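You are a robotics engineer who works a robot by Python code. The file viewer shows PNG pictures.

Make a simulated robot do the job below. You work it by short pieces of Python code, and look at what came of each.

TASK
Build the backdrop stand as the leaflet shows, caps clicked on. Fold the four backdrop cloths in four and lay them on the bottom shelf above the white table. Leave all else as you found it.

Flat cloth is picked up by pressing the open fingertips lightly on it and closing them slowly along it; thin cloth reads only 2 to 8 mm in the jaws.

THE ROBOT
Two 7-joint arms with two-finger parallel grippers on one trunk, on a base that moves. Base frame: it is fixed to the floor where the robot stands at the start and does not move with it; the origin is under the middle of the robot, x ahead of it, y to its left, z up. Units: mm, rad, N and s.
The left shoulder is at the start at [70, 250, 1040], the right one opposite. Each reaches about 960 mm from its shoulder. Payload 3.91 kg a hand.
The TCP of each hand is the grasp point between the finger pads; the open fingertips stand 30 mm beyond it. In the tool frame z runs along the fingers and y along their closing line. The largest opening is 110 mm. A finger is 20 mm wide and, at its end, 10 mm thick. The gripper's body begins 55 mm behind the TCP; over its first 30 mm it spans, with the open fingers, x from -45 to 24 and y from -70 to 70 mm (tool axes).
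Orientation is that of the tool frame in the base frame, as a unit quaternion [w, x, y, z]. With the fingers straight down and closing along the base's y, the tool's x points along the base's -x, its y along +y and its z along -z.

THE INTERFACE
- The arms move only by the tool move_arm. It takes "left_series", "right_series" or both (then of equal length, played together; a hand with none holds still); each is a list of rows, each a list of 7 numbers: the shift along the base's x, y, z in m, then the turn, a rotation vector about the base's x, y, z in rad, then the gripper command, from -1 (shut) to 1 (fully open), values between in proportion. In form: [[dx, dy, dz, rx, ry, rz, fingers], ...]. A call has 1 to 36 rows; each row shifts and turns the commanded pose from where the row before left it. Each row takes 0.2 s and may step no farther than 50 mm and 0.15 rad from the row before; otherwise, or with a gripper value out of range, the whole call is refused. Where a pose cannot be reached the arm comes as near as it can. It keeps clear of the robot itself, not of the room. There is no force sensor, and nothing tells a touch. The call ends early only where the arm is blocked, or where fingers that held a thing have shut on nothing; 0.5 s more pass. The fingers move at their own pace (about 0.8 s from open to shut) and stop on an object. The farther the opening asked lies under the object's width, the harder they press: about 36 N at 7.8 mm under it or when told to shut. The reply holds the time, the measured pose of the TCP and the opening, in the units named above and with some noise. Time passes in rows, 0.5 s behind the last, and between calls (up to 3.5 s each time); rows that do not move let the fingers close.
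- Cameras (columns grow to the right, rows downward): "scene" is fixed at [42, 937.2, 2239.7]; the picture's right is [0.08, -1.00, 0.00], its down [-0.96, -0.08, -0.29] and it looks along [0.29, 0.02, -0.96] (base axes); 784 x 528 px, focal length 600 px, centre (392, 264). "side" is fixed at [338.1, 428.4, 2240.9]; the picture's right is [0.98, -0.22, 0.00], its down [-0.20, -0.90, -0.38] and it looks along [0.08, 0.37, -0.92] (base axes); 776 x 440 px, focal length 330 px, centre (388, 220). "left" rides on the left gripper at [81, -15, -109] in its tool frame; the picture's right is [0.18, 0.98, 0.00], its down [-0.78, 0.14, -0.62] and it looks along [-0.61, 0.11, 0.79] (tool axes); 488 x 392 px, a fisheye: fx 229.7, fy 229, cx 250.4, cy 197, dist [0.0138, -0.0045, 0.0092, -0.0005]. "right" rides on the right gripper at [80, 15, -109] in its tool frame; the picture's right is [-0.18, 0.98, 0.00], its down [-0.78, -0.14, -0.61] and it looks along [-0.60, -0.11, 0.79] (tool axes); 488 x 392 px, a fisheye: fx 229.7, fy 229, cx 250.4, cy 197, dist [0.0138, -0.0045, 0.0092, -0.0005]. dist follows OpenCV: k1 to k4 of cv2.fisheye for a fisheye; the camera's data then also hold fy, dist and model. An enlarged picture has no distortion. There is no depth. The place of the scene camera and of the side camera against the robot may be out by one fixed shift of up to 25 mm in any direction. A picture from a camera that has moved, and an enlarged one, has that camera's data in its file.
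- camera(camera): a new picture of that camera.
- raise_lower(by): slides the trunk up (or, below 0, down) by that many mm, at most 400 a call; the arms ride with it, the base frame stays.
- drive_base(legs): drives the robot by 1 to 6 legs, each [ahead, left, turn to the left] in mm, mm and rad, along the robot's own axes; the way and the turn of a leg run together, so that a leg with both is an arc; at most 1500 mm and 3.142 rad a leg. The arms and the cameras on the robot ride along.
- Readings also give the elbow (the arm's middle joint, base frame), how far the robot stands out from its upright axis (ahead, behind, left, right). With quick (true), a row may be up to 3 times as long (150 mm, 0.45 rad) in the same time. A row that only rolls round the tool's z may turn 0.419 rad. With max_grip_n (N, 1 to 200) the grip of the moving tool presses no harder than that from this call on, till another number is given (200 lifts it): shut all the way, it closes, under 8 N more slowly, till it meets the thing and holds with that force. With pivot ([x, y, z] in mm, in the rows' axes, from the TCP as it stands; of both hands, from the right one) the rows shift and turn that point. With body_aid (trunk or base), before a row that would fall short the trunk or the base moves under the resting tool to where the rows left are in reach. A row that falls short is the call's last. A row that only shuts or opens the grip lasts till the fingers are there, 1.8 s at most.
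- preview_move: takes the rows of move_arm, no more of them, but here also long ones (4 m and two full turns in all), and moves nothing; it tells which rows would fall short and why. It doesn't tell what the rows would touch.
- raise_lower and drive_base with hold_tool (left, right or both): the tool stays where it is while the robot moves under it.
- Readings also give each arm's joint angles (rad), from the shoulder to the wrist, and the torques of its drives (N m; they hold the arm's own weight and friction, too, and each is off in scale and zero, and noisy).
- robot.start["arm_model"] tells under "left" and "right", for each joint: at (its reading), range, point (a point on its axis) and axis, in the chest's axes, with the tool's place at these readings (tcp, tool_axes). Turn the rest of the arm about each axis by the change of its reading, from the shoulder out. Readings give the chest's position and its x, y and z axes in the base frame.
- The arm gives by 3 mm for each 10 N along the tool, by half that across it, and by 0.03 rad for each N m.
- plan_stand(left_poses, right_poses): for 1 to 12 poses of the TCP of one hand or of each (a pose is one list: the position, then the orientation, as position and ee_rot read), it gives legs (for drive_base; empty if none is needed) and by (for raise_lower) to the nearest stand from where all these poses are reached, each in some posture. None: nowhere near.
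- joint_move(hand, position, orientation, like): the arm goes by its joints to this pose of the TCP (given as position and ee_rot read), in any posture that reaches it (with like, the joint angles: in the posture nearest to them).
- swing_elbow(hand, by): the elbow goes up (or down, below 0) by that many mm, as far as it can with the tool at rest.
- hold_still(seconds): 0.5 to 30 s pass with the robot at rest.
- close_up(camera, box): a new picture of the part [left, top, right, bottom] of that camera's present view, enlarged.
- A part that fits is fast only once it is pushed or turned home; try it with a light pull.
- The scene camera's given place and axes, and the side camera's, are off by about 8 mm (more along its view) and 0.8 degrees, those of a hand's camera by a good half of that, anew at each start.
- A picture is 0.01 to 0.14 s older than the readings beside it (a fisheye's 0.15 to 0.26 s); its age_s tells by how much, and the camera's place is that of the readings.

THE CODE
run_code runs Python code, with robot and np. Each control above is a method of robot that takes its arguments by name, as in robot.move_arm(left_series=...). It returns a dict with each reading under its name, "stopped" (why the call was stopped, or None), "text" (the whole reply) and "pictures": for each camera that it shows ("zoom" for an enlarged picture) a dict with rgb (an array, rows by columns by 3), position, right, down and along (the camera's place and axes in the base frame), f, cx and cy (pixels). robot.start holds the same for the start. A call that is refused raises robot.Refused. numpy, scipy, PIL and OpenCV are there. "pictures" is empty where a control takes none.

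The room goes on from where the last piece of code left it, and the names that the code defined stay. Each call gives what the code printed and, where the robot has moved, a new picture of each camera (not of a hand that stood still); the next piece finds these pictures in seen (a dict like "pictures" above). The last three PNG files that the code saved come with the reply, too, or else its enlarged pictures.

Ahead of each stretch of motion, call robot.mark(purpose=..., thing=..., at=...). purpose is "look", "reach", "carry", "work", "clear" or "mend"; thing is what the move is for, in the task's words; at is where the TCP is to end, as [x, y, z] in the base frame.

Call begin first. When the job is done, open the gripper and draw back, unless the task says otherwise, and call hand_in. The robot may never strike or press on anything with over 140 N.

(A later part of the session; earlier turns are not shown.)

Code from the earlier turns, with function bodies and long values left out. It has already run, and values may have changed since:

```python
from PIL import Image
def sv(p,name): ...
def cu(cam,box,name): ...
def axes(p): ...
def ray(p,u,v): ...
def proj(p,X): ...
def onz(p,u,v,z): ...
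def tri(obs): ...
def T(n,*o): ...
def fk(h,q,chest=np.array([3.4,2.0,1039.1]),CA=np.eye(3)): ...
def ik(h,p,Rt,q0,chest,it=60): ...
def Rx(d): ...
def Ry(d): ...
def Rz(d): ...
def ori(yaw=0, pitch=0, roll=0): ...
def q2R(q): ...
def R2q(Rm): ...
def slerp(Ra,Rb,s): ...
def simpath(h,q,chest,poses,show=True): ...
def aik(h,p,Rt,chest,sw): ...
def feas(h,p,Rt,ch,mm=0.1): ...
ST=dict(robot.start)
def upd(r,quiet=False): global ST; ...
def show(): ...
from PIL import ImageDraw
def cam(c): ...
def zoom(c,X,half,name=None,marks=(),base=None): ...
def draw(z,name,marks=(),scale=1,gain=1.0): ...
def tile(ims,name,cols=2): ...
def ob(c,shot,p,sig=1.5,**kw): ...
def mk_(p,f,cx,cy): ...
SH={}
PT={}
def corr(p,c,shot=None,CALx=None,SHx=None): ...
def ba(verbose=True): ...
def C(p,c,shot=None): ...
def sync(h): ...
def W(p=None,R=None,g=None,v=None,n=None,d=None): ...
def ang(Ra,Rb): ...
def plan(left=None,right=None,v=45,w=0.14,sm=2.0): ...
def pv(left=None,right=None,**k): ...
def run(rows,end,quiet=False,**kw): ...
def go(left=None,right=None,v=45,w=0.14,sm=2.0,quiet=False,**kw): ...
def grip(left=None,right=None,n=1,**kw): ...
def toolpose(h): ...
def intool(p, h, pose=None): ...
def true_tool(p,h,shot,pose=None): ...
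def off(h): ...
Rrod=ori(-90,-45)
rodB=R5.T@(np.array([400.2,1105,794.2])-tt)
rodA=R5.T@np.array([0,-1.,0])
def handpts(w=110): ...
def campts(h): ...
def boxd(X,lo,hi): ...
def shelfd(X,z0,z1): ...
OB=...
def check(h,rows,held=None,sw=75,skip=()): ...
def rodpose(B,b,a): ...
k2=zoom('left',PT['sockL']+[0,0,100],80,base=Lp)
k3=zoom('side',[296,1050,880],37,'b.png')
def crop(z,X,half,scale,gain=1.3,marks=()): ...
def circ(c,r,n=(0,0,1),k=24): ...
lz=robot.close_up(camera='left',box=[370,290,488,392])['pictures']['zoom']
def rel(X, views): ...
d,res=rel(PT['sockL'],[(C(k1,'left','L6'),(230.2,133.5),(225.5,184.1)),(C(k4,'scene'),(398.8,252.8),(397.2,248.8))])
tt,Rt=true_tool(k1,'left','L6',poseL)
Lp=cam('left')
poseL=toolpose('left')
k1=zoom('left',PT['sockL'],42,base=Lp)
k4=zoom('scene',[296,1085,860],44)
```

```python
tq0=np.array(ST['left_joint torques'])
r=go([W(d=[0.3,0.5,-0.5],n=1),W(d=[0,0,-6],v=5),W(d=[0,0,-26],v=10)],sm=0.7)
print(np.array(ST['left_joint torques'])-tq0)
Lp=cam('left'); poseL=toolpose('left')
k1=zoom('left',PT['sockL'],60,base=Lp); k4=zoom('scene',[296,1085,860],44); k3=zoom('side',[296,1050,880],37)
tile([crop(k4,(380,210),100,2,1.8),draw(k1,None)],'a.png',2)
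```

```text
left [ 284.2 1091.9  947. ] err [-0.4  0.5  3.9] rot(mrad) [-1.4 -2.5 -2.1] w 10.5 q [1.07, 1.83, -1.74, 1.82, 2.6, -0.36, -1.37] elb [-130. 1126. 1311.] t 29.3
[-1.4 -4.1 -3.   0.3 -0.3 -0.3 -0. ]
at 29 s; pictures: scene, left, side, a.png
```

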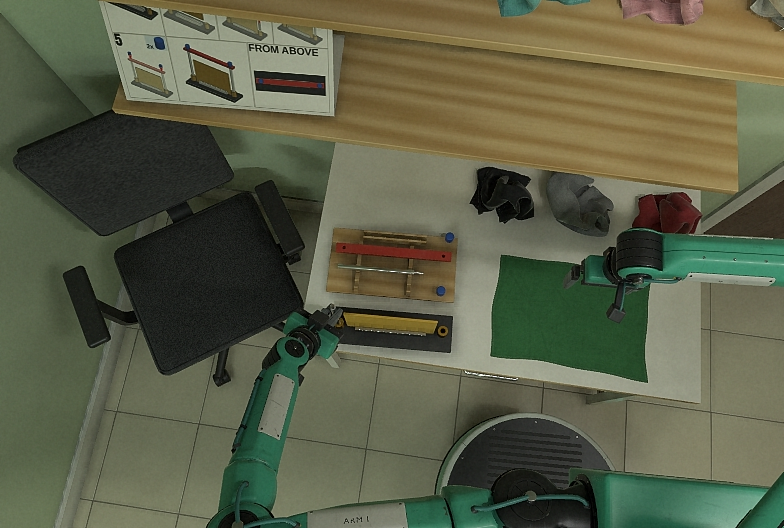

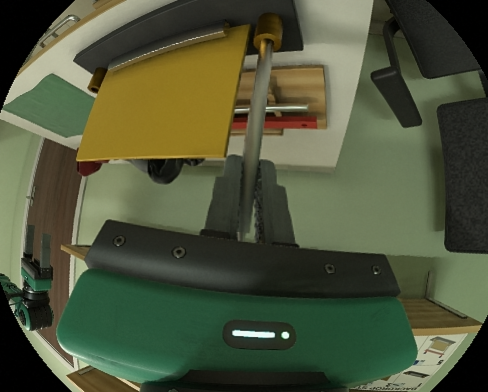

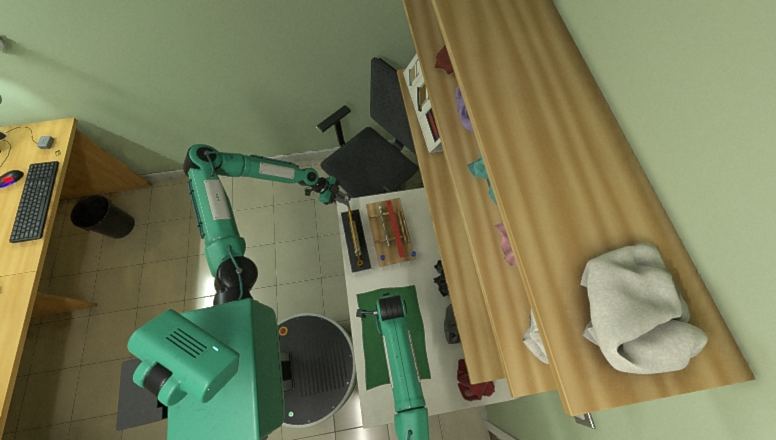

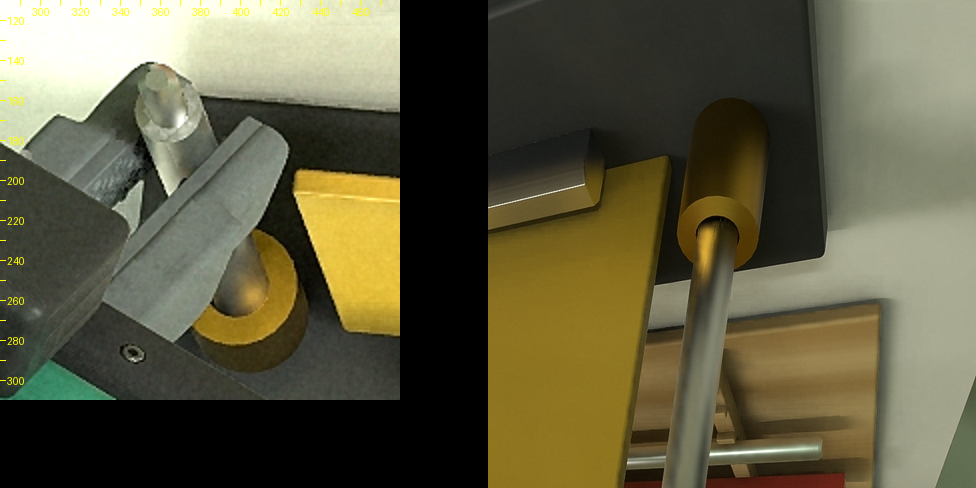

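```python
print(PT['sockL'],PT['baseNL'],PT['gFL'])
print('sock foot',onz(C(k1,'left'),243,137,783))
robot.mark(purpose='work',thing='first post',at=[284,1092,946])
r=go([W(d=[0,0,-5.5],v=4)],sm=0.3)
print(np.array(ST['left_joint torques'])-tq0)
k1b=zoom('left',PT['sockL'],60); k4b=zoom('scene',[296,1085,860],44)
tile([crop(k4b,(380,210),100,2,1.8),draw(k1b,None)],'a.png',2)
```

```text
[ 295.6 1085.5  811.2] [ 251.4 1109.4  779.1] [514.2 697.8 766.1]
sock foot [ 292.2 1086.7  783. ]
left [ 283.5 1091.9  946.9] err [-1.1  0.5  9.3] rot(mrad) [-2.4 -6.9 -2.2] w 10.5 q [1.08, 1.83, -1.75, 1.82, 2.62, -0.36, -1.39] elb [-129.9 1126.1 1309.9] t 29.9
[-4.4 -6.7 -7.9 -0.5 -0.6 -0.6 -0.2]
at 30 s; pictures: scene, side, a.png
```

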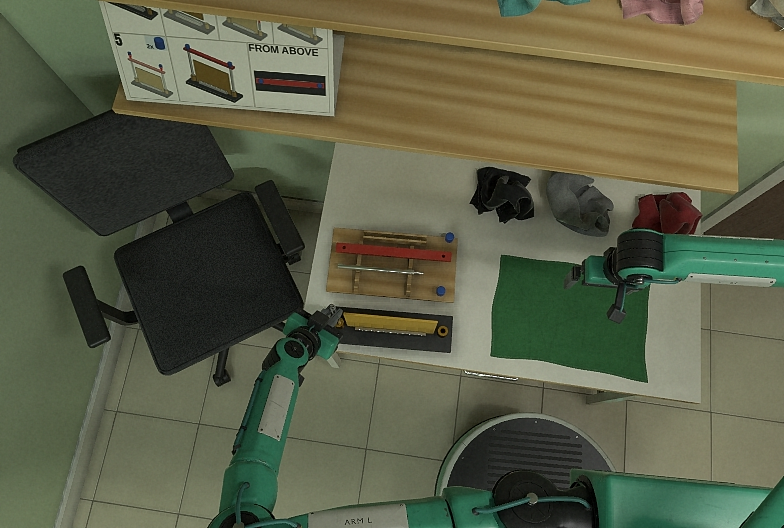

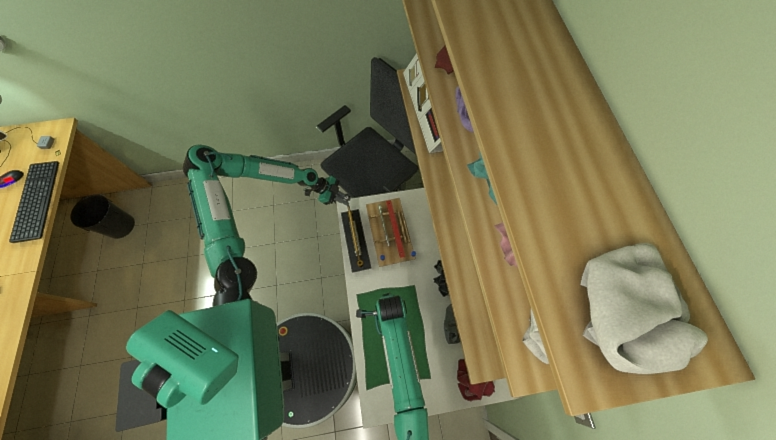

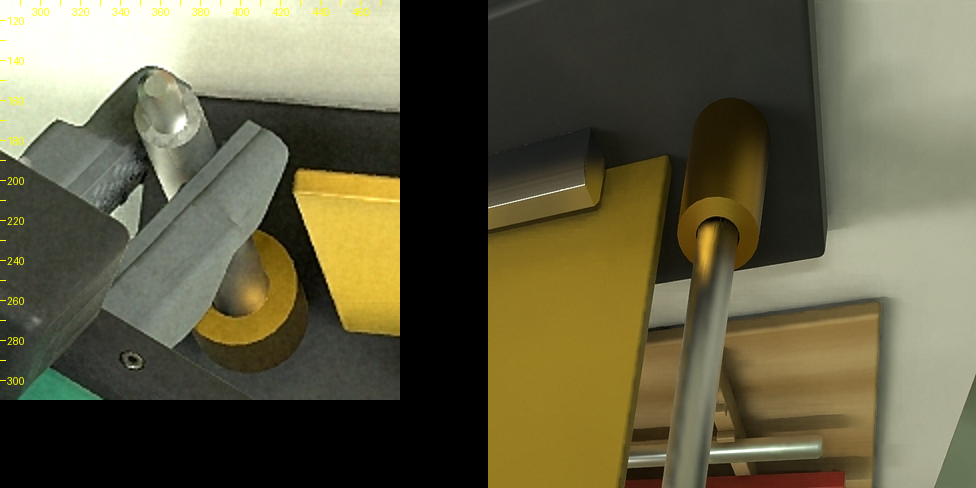

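```python
def force(h,dtau):
    t,Rt,pts,axs=fk(h,ST[h+'_joint angles'],np.array(ST['chest position']))
    J=np.array([np.cross(a,t-p)/1000 for a,p in zip(axs,pts)])
    return -np.linalg.lstsq(J,np.array(dtau),rcond=None)[0]
print('force on hand',force('left',np.array(ST['left_joint torques'])-tq0))
OB['postL']=([290,1079,783],[302,1091,998]); del OB['rodF']
robot.mark(purpose='clear',thing='first post',at=[270,1098,1030])
r=go([W(d=[0,0,8.5],v=10),W(g=28,n=2.5)],sm=0.3,quiet=True)
robot.mark(purpose='reach',thing='second post',at=[440,939,806])
wp=[W([268,1099,1000],v=35),W([285,1080,1045],ori(-35,35)),W([350,990,1030],ori(-65,-5)),W([425,920,930],ori(-88,-38)),W([440.3,912,833],Rrod,27,v=38)]
rows,end=plan(wp,sm=1.6); check('left',rows,sw=85); pv(wp,sm=1.6)
```

```text
force on hand [-7.   1.3 23.2]
left 19 rows {('hand', 'panel'): (6.1, 0), ('hand', 'postL'): (1.4, 3), ('hand', 'bar'): (14.0, 18), ('hand', 'tray'): (30.8, 18), ('hand', 'table'): (38.8, 18)}
rows 19 every row is in reach
at 31 s; pictures: scene, left, side
```

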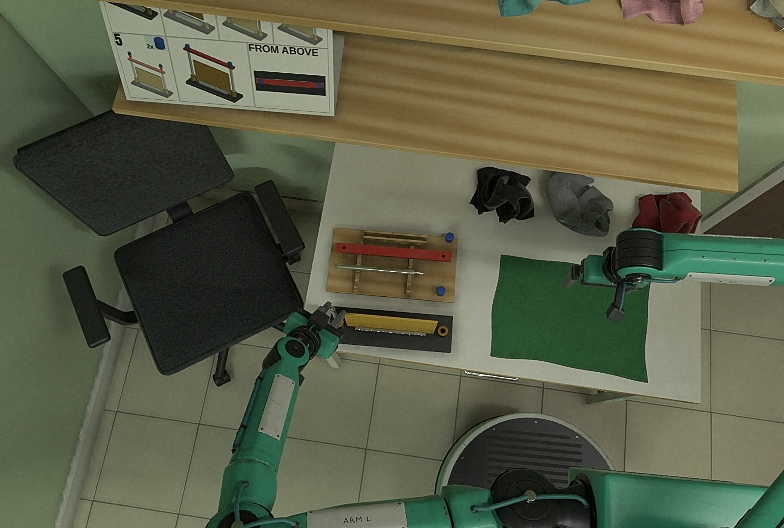

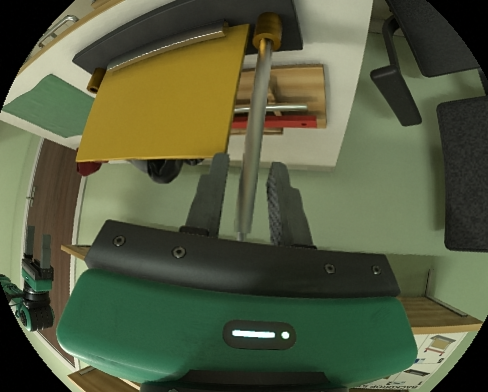

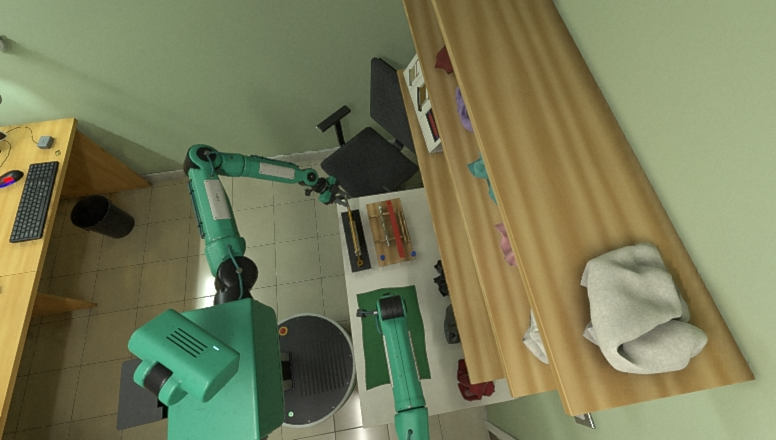

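```python
wp=[W([262,1102,1005],v=35),W([268,1088,1052],ori(-30,40)),W([345,990,1045],ori(-62,0)),W([425,920,930],ori(-88,-38)),W([440.3,912,833],Rrod,27,v=38)]
rows,end=plan(wp,sm=1.6)
for s_ in (70,100): check('left',rows,sw=s_)
r=run(rows,end)
Lp=cam('left'); poseL=toolpose('left')
k1=zoom('left',[440,965,800],50,base=Lp); k2=zoom('left',[450,1080,800],50,base=Lp)
tile([draw(C(k,'left'),None,[PT[n] for n in ('rodF_end','holeL')]+[[439.6,950,794],[439.6,1000,794]],gain=1.2) for k in (k1,k2)],'a.png')
```

```text
left 20 rows {('hand', 'panel'): (6.2, 0), ('hand', 'postL'): (5.2, 1), ('hand', 'bar'): (14.0, 19), ('arm', 'panel'): (27.5, 19), ('hand', 'tray'): (30.8, 19), ('hand', 'table'): (38.8, 19)}
left 20 rows {('hand', 'panel'): (6.2, 0), ('hand', 'postL'): (5.2, 1), ('hand', 'bar'): (14.0, 19), ('hand', 'tray'): (30.8, 19), ('hand', 'table'): (38.8, 19)}
left [439.8 912.9 833.5] err [-0.5  0.9  0.5] rot(mrad) [-0.5  5.5 -2.3] w 27.7 q [0.8, 0.79, -1.25, 1.55, 0.47, -1.86, -0.84] elb [ 160.9 1004.1 1072.9] t 35.6
at 36 s; pictures: scene, left, side, a.png
```

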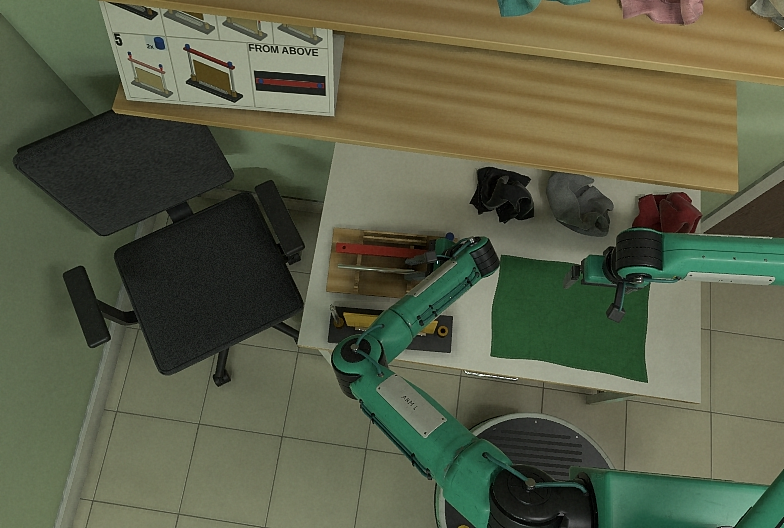

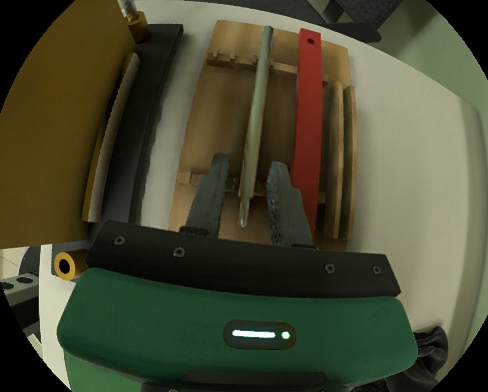

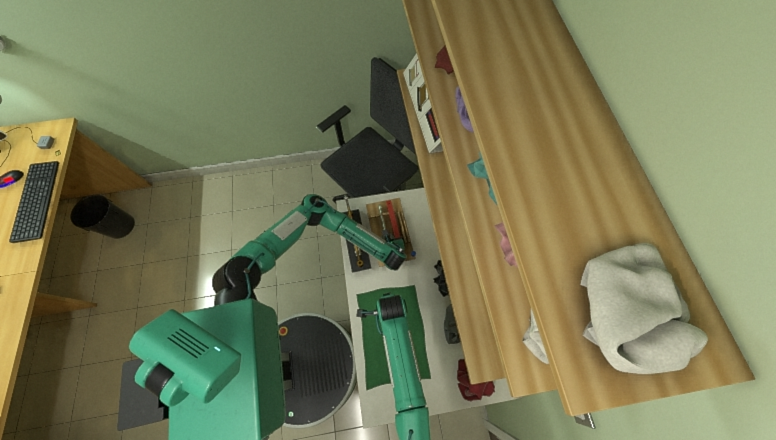

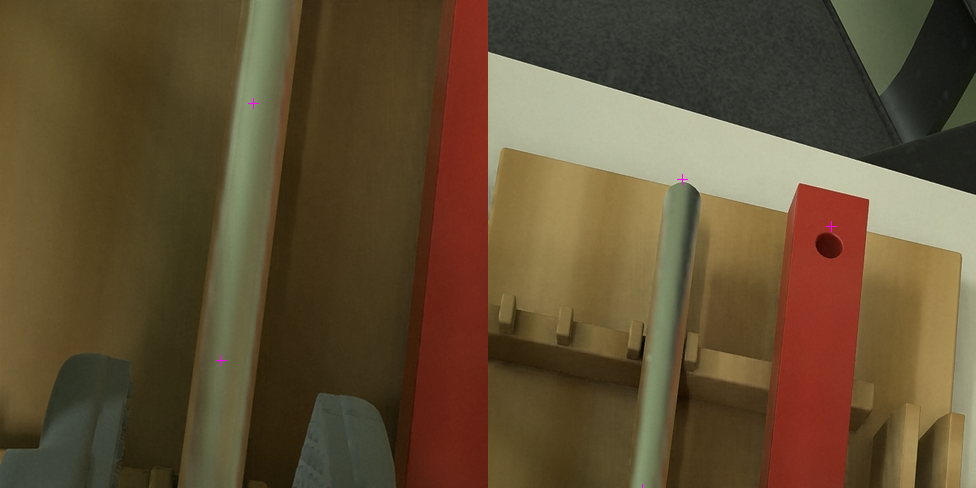

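```python
k3=zoom('left',PT['sockR'],42,base=Lp)
r=go([W([440.8,938,806],Rrod,24,v=16)],sm=1.2)
r=grip(left=0)
Lp=cam('left'); poseL=toolpose('left')
k5=zoom('left',[440,1080,800],42,base=Lp)
kt=intool(k5,'left',poseL)
tile([draw(C(k3,'left'),None,[PT['sockR']]),draw(kt,None,[rodB,rodB+rodA*50],gain=1.2)],'a.png')
```

```text
left [440.4 938.9 806.3] err [-0.4  0.9  0.3] rot(mrad) [-1.8  2.7 -6.5] w 24.7 q [0.78, 0.8, -1.25, 1.48, 0.45, -1.77, -0.86] elb [ 154.1 1008.2 1069. ] t 36.9
left [440.3 938.7 806.1] err [-0.5  0.7  0.1] rot(mrad) [-3.6  6.1 -3.6] w 10.5 q [0.78, 0.8, -1.25, 1.48, 0.45, -1.77, -0.86] elb [ 154.  1007.1 1069.1] t 37.4
at 37 s; pictures: scene, left, side, a.png
```

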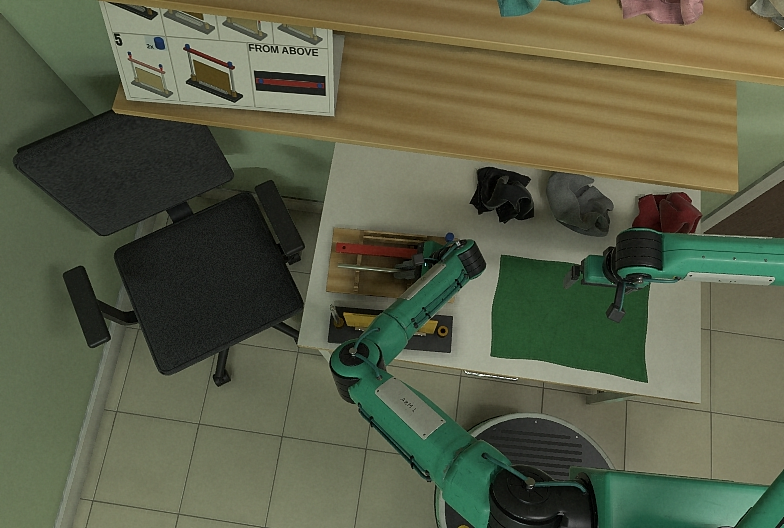

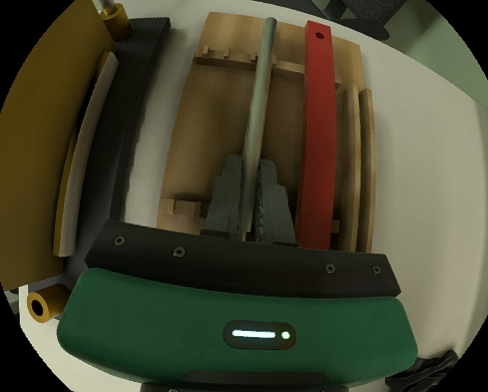

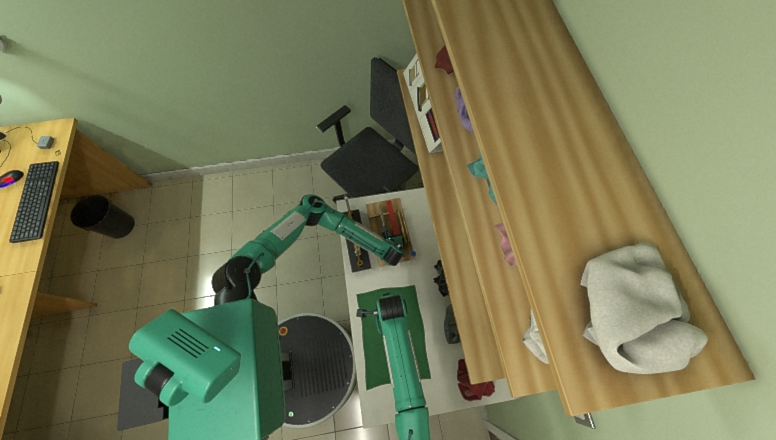

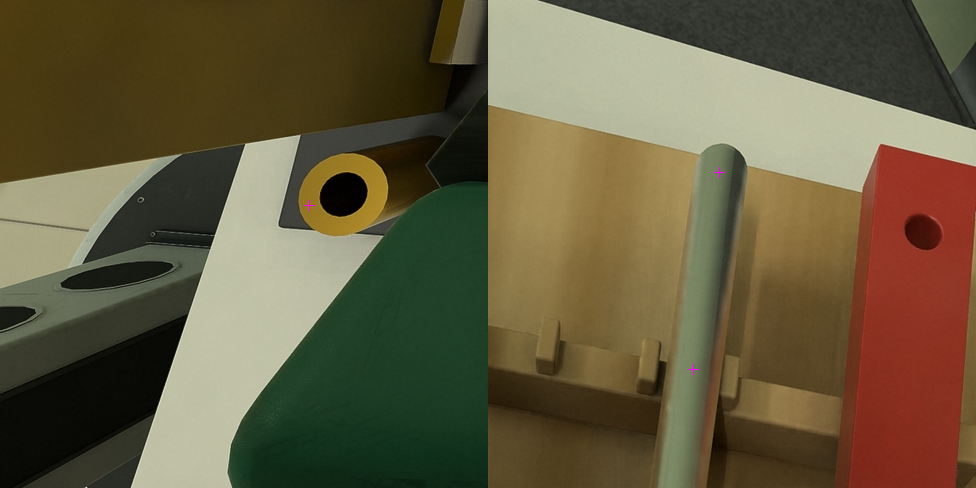

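```python
ob('left','L7',k2,holeL=(341,245),barNL=(311,183),barFL=(381,199))
ob('left','L7',k3,sockR=(343,194),baseNR=(280,228))
ba(False); print(SH['L7'],PT['sockR'],PT['sockL'])
t5,R5=poseL
rodA=R5.T@np.array([0,-1.,0]); B0=t5+R5@rodB
rodpts=np.array([rodB+rodA*s for s in np.linspace(0,214,30)])
wp=[W(*rodpose(B0+[0,0,25],0,0),v=20)]+[W(*rodpose(B,b,a)) for B,b,a in (([430,1085,850],0.15,3),([405,1020,855],0.4,15),([380,935,858],0.65,35),([348,862,856],0.87,55),([303,832,846],1,65))]+[W(*rodpose([296,835.3,816],1,65),v=14)]
rows,end=plan(wp,sm=1.4); check('left',rows,rodpts); r=pv(wp,sm=1.4); print(end['left'][0])
```

```text
[-0.9  0.1 -5.8 -0.1 -1.4  0.4] [296.5 836.3 810.3] [ 295.8 1086.4  810.2]
left 19 rows {('hand', 'tray'): (7.5, 0), ('hand', 'bar'): (16.8, 0), ('hand', 'table'): (15.5, 0), ('held', 'tray'): (18.8, 0), ('held', 'bar'): (35.1, 0), ('held', 'table'): (26.8, 0), ('arm', 'panel'): (18.1, 0), ('held', 'panel'): (20.7, 18), ('held', 'sockR'): (1.5, 18), ('hand', 'panel'): (34.2, 18), ('held', 'base'): (33.0, 18)}
rows 19 every row is in reach
[282.7 841.6 981. ]
at 37 s; pictures: scene, side
```

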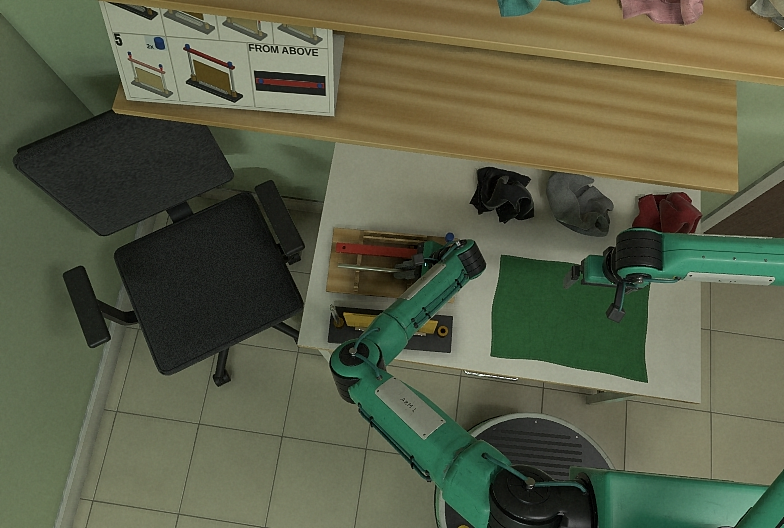

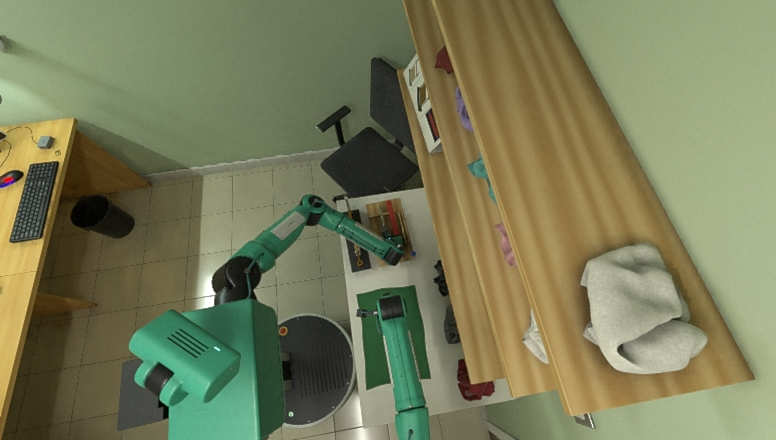

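```python
wp[-1]=W(*rodpose([296,835.3,817.5],1,65),v=14)
robot.mark(purpose='carry',thing='second post',at=[283,842,947])
r=go(wp,sm=1.4)
def looksock(nm):
    global Lp,poseL,k1,k3,k4
    Lp=cam('left'); poseL=toolpose('left')
    k1=zoom('left',PT[nm],42,base=Lp); k3=zoom('side',PT[nm]+[0,0,60],36.6); k4=zoom('scene',PT[nm]+[0,0,40],44)
    tile([crop(C(k4,'scene'),PT[nm],50,5,1.8),crop(C(k3,'side'),PT[nm],31,8,1.8),crop(C(k1,'left'),PT[nm],83,3)],'a.png',3)
    draw(k3,'b.png')
looksock('sockR')
```

```text
left [283.3 842.1 983.8] err [0.6 0.5 1.3] rot(mrad) [-3.7  3.8 -1.4] w 10.5 q [0.23, 1.7, -0.9, 2.42, 0.29, -0.44, 1.12] elb [ -51.9 1133.  1315.1] t 41.5
at 42 s; pictures: scene, left, side, a.png, b.png
```

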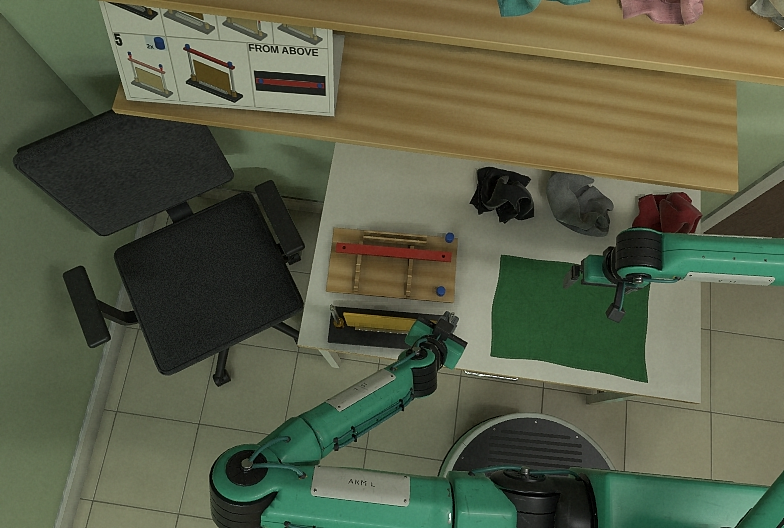

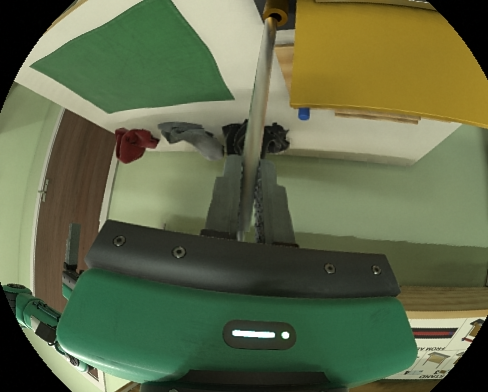

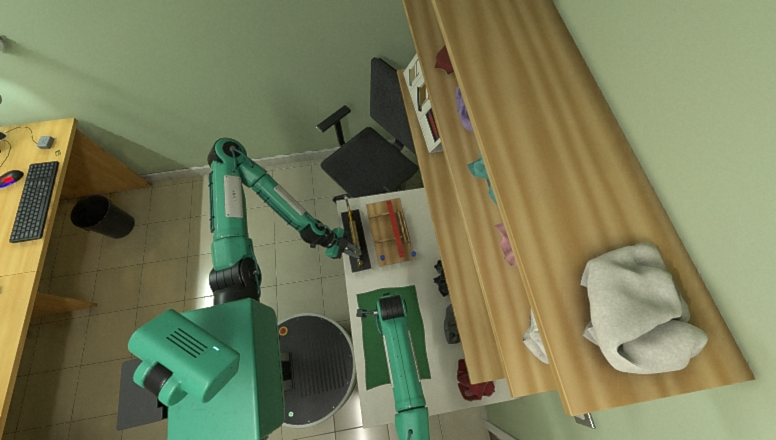

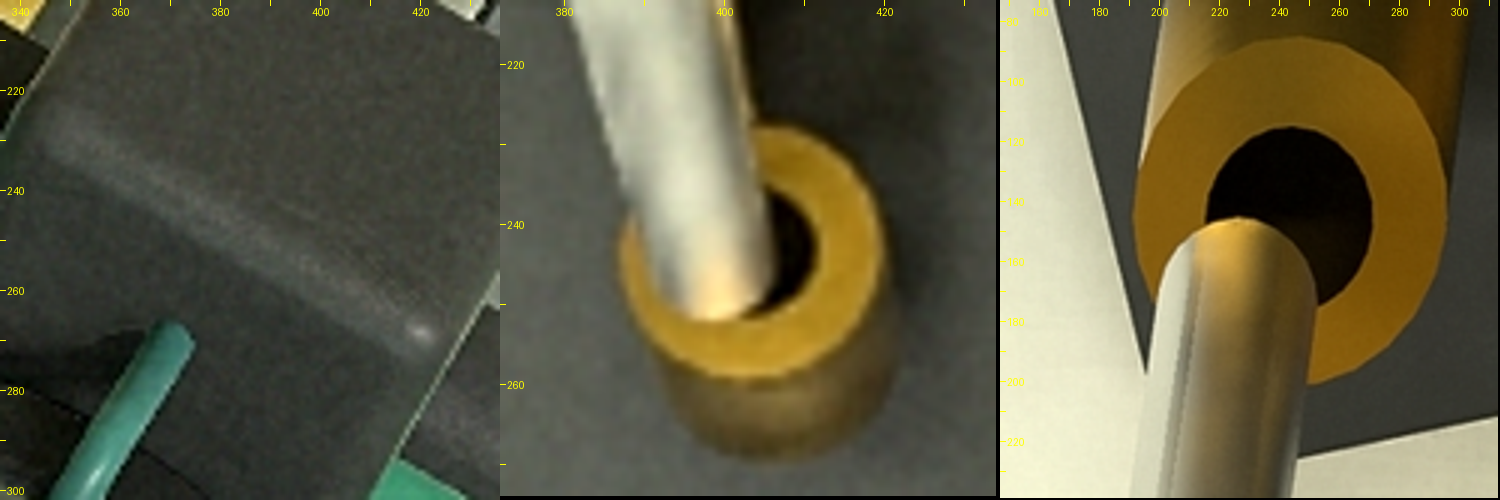

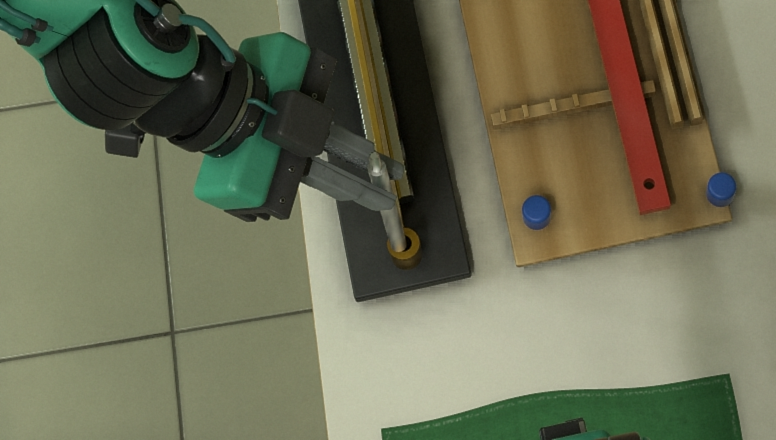

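```python
ob('left','L8',k1,sockR=(243.5,145)); ob('side',None,k3,sockR=(403.2,243.4))
d,res=rel(PT['sockR'],[(C(k1,'left'),(243.5,145),(226.3,173.3)),(C(k3,'side'),(403.2,243.4),(398.5,244.5))]); print(d,res)
lz=robot.close_up(camera='left',box=[375,300,488,392])['pictures']['zoom']
Image.fromarray(np.asarray(lz['rgb']).astype(np.uint8)).rotate(180).resize((976,976),Image.BICUBIC).save('b.png')
```

```text
[-3.  -2.6 10.1] [0.4, 0.4]
at 42 s; pictures: b.png
```

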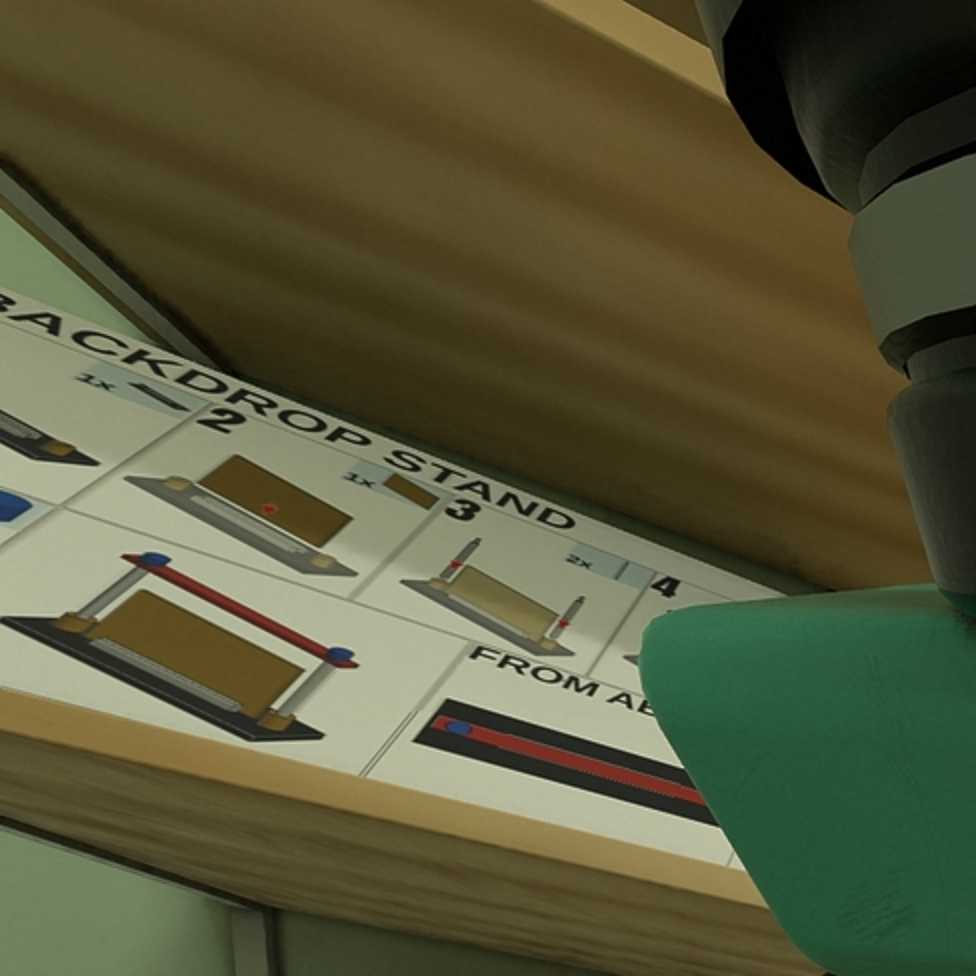

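```python
r=go([W(d=[3.2,2.8,-3],v=5),W(d=[0,0,-3],v=5)],sm=0.5)
looksock('sockR')
```

```text
left [286.3 845.  978. ] err [0.4 0.6 1.5] rot(mrad) [-4.4  3.9  0.5] w 10.5 q [0.22, 1.69, -0.9, 2.4, 0.28, -0.43, 1.11] elb [ -50.1 1132.9 1310.1] t 42.4
at 42 s; pictures: scene, left, side, a.png, b.png
```

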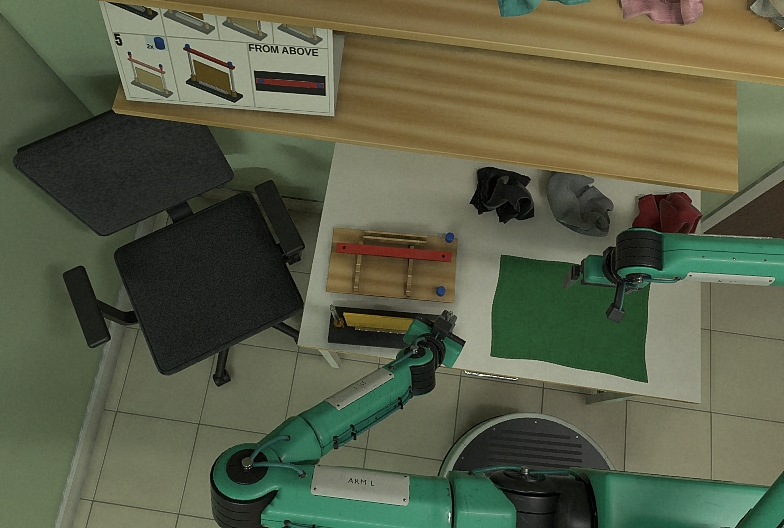

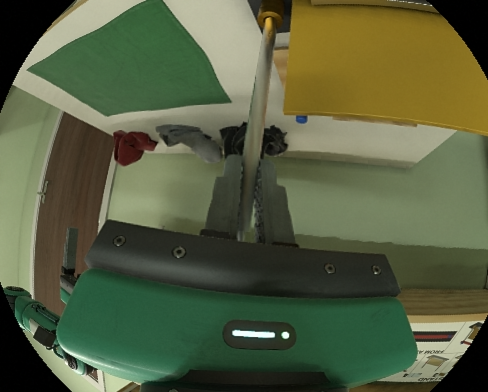

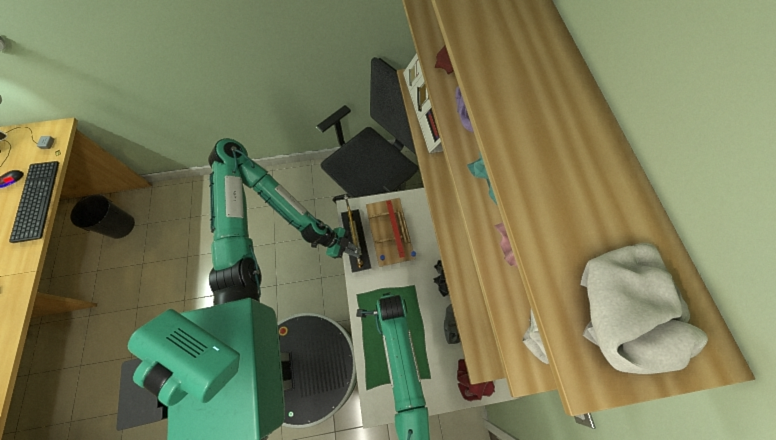

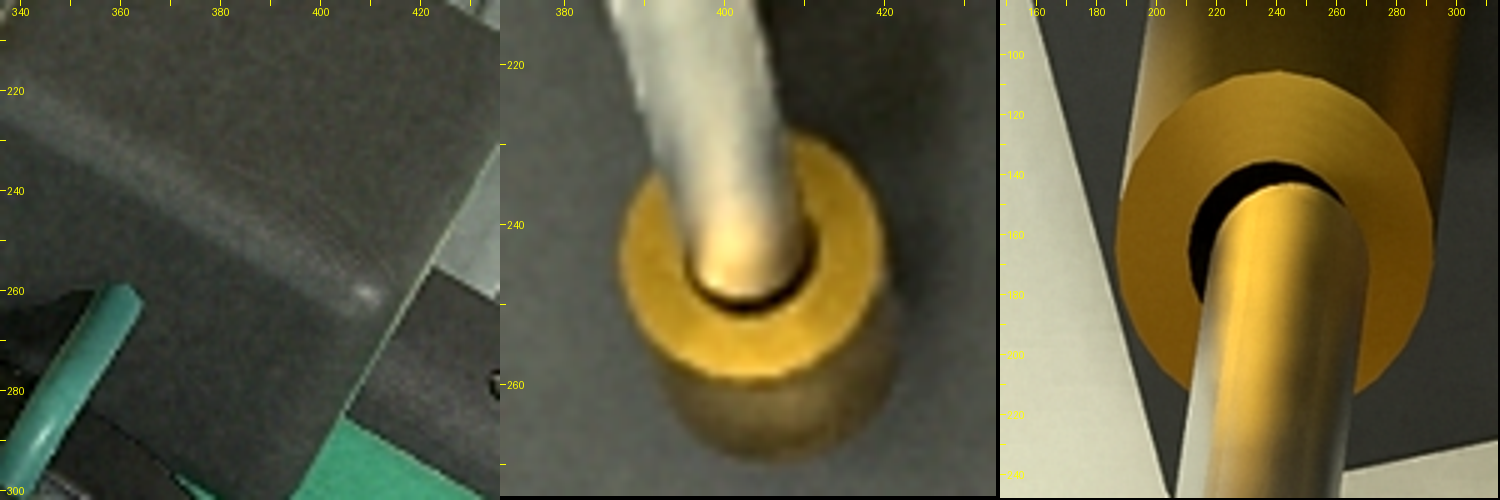

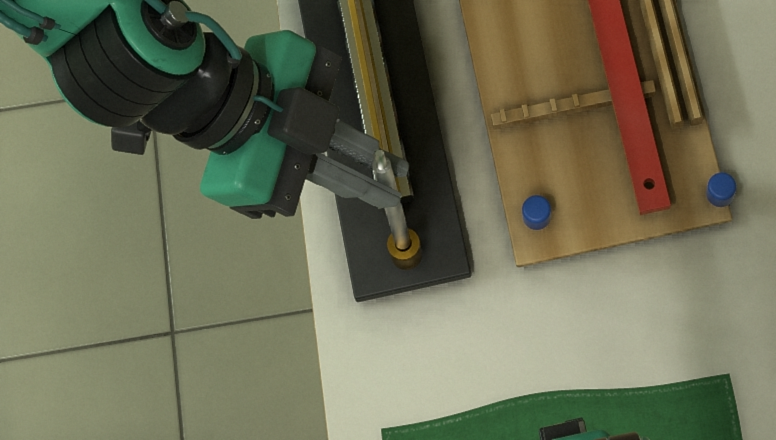

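```python
tq0=np.array(ST['left_joint torques'])
robot.mark(purpose='work',thing='second post',at=[286,844,947])
r=go([W(d=[-0.3,-1.1,-0.3],n=1.2),W(d=[0,0,-7],v=4),W(d=[0,0,-27],v=10)],sm=0.6)
print(force('left',np.array(ST['left_joint torques'])-tq0))
looksock('sockR')
```

```text
left [285.4 842.9 946.8] err [-0.2 -0.4  4.6] rot(mrad) [-3.3 -2.8 -0.5] w 10.5 q [0.2, 1.62, -0.95, 2.35, 0.15, -0.44, 1.16] elb [ -45.1 1135.1 1280.8] t 44.3
[3.3 0.2 6.5]
at 44 s; pictures: scene, left, side, a.png, b.png
```

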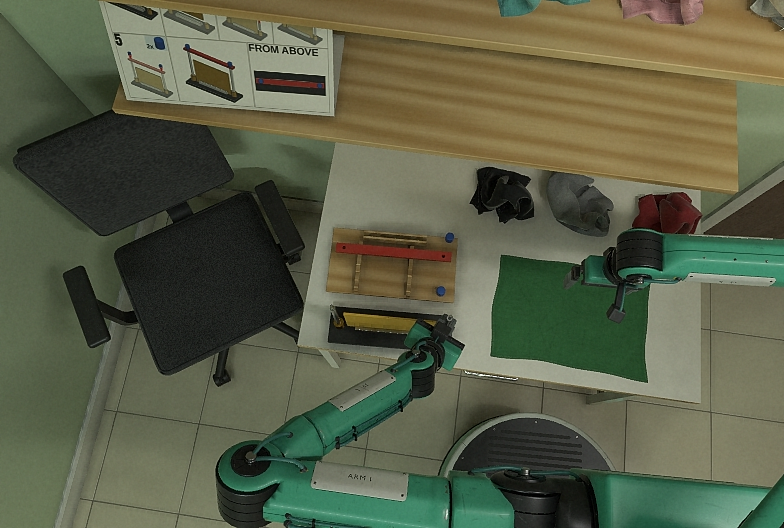

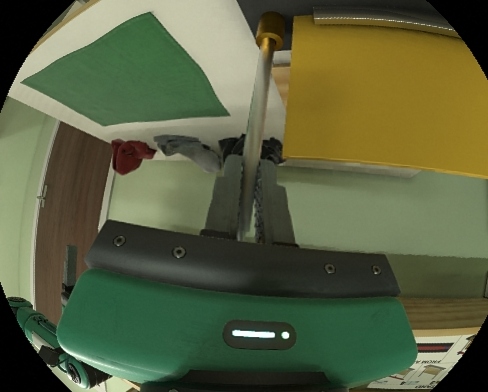

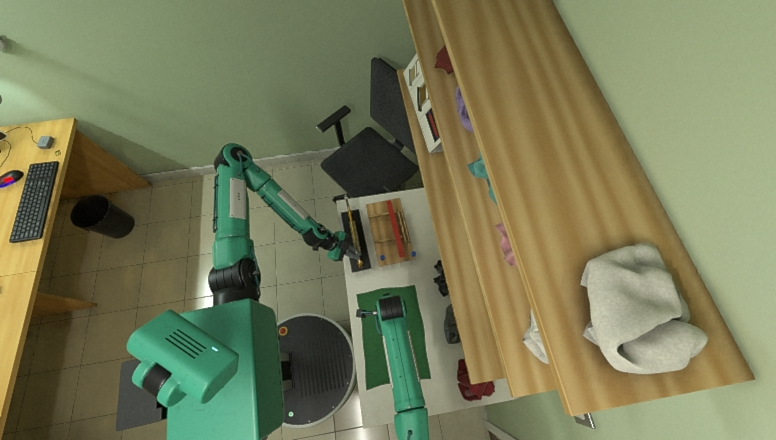

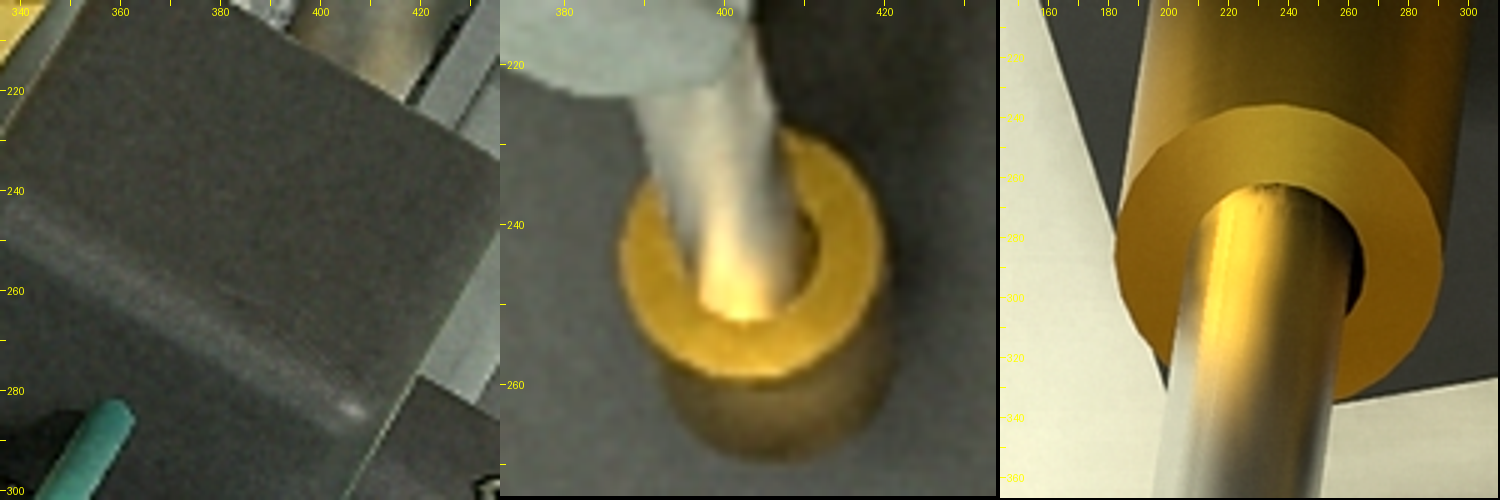

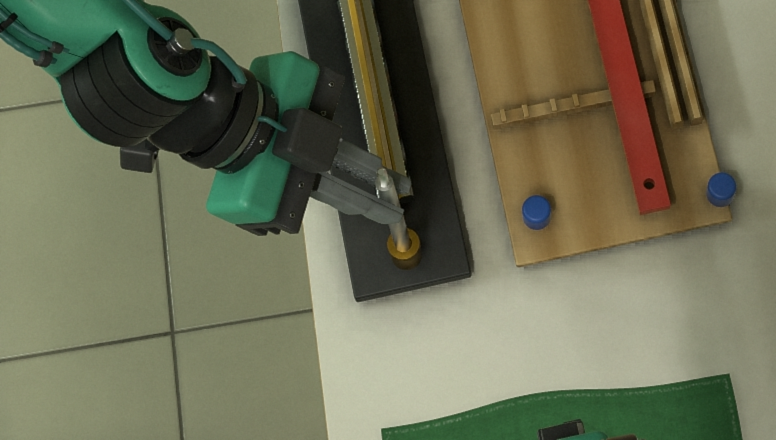

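```python
OB['postR']=([290,830,783],[302,842,998])
robot.mark(purpose='clear',thing='second post',at=[265,853,1005])
r=go([W(d=[0,0,4],v=10),W(g=28,n=2.5)],sm=0.3,quiet=True)
Rbar=ori(-90,-10)
robot.mark(purpose='reach',thing='crossbar',at=[487.5,967,812])
wp=[W([263,854,1005],v=35),W([272,868,1052],ori(-32,38)),W([380,925,1030],ori(-68,10),34),W([478,958,920],ori(-88,-8),36),W([487.5,960,850],Rbar,36,v=38)]
rows,end=plan(wp,sm=1.6)
for s_ in (65,80,100): check('left',rows,sw=s_)
r=pv(wp,sm=1.6)
z1=zoom('side',[296,1000,990],40,'a.png'); z2=zoom('scene',[296,1085,950],44,'b.png')
```

```text
left 16 rows {('hand', 'panel'): (7.8, 0), ('hand', 'postR'): (3.6, 2), ('hand', 'bar'): (20.3, 15)}
left 16 rows {('hand', 'panel'): (7.8, 0), ('hand', 'postR'): (3.6, 2), ('hand', 'bar'): (20.3, 15)}
left 16 rows {('hand', 'panel'): (7.8, 0), ('hand', 'postR'): (3.6, 2), ('hand', 'bar'): (20.3, 15)}
rows 16 left hand would fall short: row 14, 15, 16 (row 14: joint 1, 2 at its end (1 is at the shoulder); short by 9.0 mm and 0.017 rad; another posture of the arm reaches the last pose; with body_aid the robot looks for a place from which the rows are in reach)
at 45 s; pictures: scene, left, side, a.png, b.png
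```

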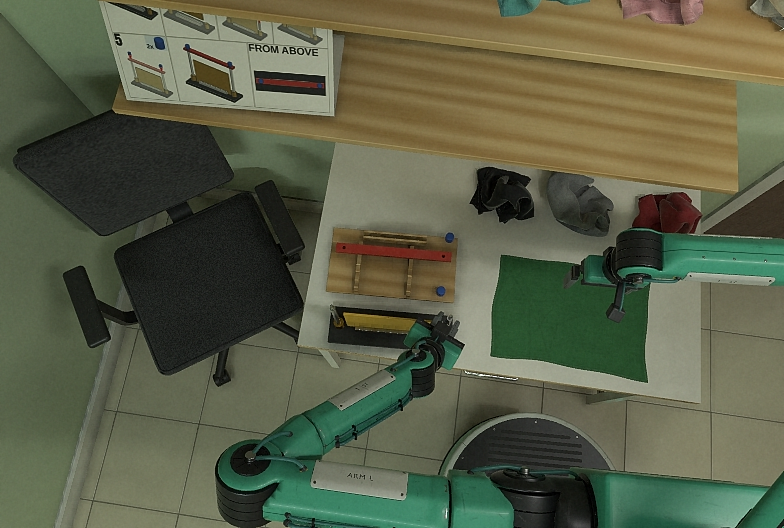

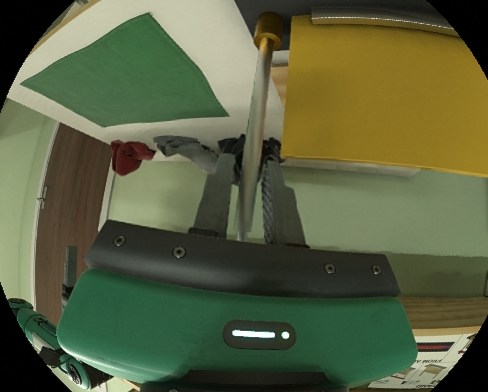

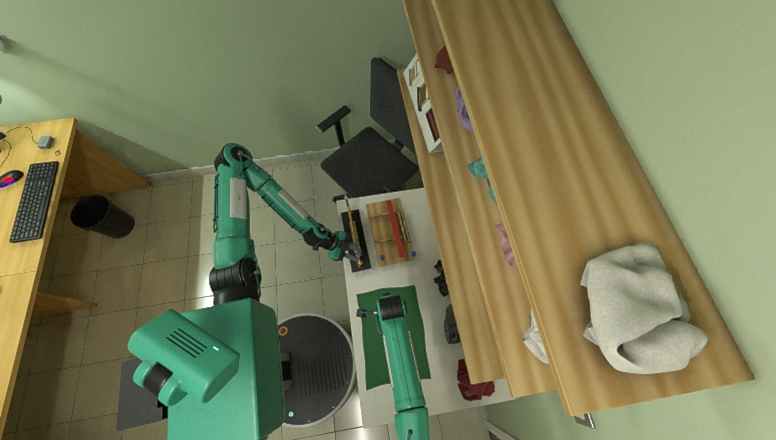

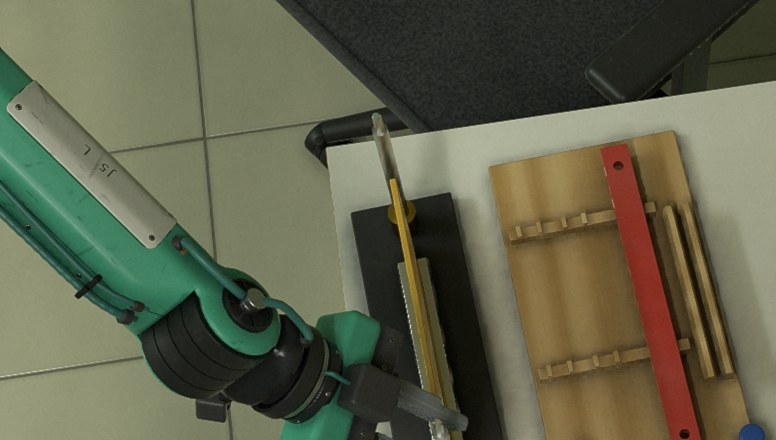

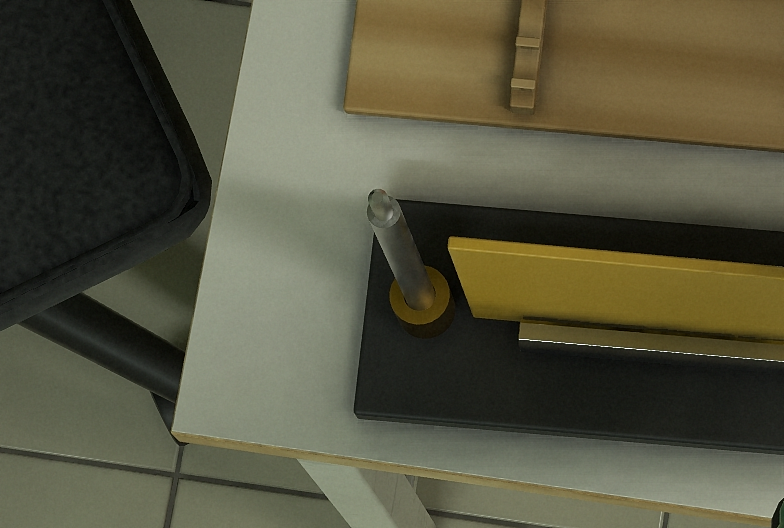

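```python
def pvq(left=None,right=None,**k):
    rows,end=plan(left,right,**k)
    r=robot.preview_move(**{h+'_series':x[:36] for h,x in rows.items()}); return r['text']
V={
'a':[W([263,854,1000],v=35),W([275,860,1035],ori(-28,40)),W([400,900,1000],ori(-45,25),34),W([478,958,920],ori(-80,-5),36),W([487.5,960,850],Rbar,36,v=38)],
'b':[W([263,854,1000],v=35),W([268,880,1030],ori(-40,25)),W([300,930,1035],ori(-70,0),34),W([400,950,990],ori(-85,-8),34),W([478,958,920],ori(-88,-8),36),W([487.5,960,850],Rbar,36,v=38)],
'c':[W([255,858,985],v=35),W([250,900,990],ori(-50,20)),W([300,950,985],ori(-80,-5),34),W([400,955,965],ori(-88,-8),34),W([478,958,910],ori(-90,-10),36),W([487.5,960,850],Rbar,36,v=38)],
'd':[W([255,858,985],v=35),W([252,910,985],ori(-35,30)),W([330,950,980],ori(-50,10),34),W([420,955,950],ori(-70,-5),34),W([482,958,900],ori(-88,-10),36),W([487.5,960,850],Rbar,36,v=38)],
}
for k,wp in V.items():
    print(k,pvq(wp,sm=1.6)); check('left',plan(wp,sm=1.6)[0],sw=85)
```

```text
a left hand would fall short: row 13, 14, 15 (row 13: joint 1, 2 at its end (1 is at the shoulder); short by 8.0 mm and 0.035 rad; another posture of the arm reaches the last pose; with body_aid the robot looks for a place from which the rows are in reach)
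left 15 rows {('hand', 'panel'): (7.6, 0), ('hand', 'postR'): (0.5, 3), ('hand', 'bar'): (20.3, 14)}
b left hand would fall short: row 16, 17, 18 (row 16: joint 1, 2 at its end (1 is at the shoulder); short by 7.0 mm and 0.0 rad; another posture of the arm reaches the last pose; with body_aid the robot looks for a place from which the rows are in reach)
left 18 rows {('hand', 'panel'): (7.6, 0), ('hand', 'postR'): (3.6, 1), ('hand', 'bar'): (20.3, 17)}
c left hand would fall short: row 17, 18, 19 (row 17: joint 1, 2 at its end (1 is at the shoulder); short by 9.0 mm and 0.0 rad; another posture of the arm reaches the last pose; with body_aid the robot looks for a place from which the rows are in reach)
left 19 rows {('hand', 'panel'): (6.4, 0), ('hand', 'postR'): (3.5, 1), ('hand', 'bar'): (20.3, 18)}
d left hand would fall short: row 14, 15, 16 (row 14: joint 1, 2 at its end (1 is at the shoulder); short by 12.0 mm and 0.035 rad; another posture of the arm reaches the last pose; with body_aid the robot looks for a place from which the rows are in reach)
left 16 rows {('hand', 'panel'): (6.4, 0), ('hand', 'postR'): (3.1, 1), ('hand', 'bar'): (20.3, 15)}
at 45 s; pictures: scene, side
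```

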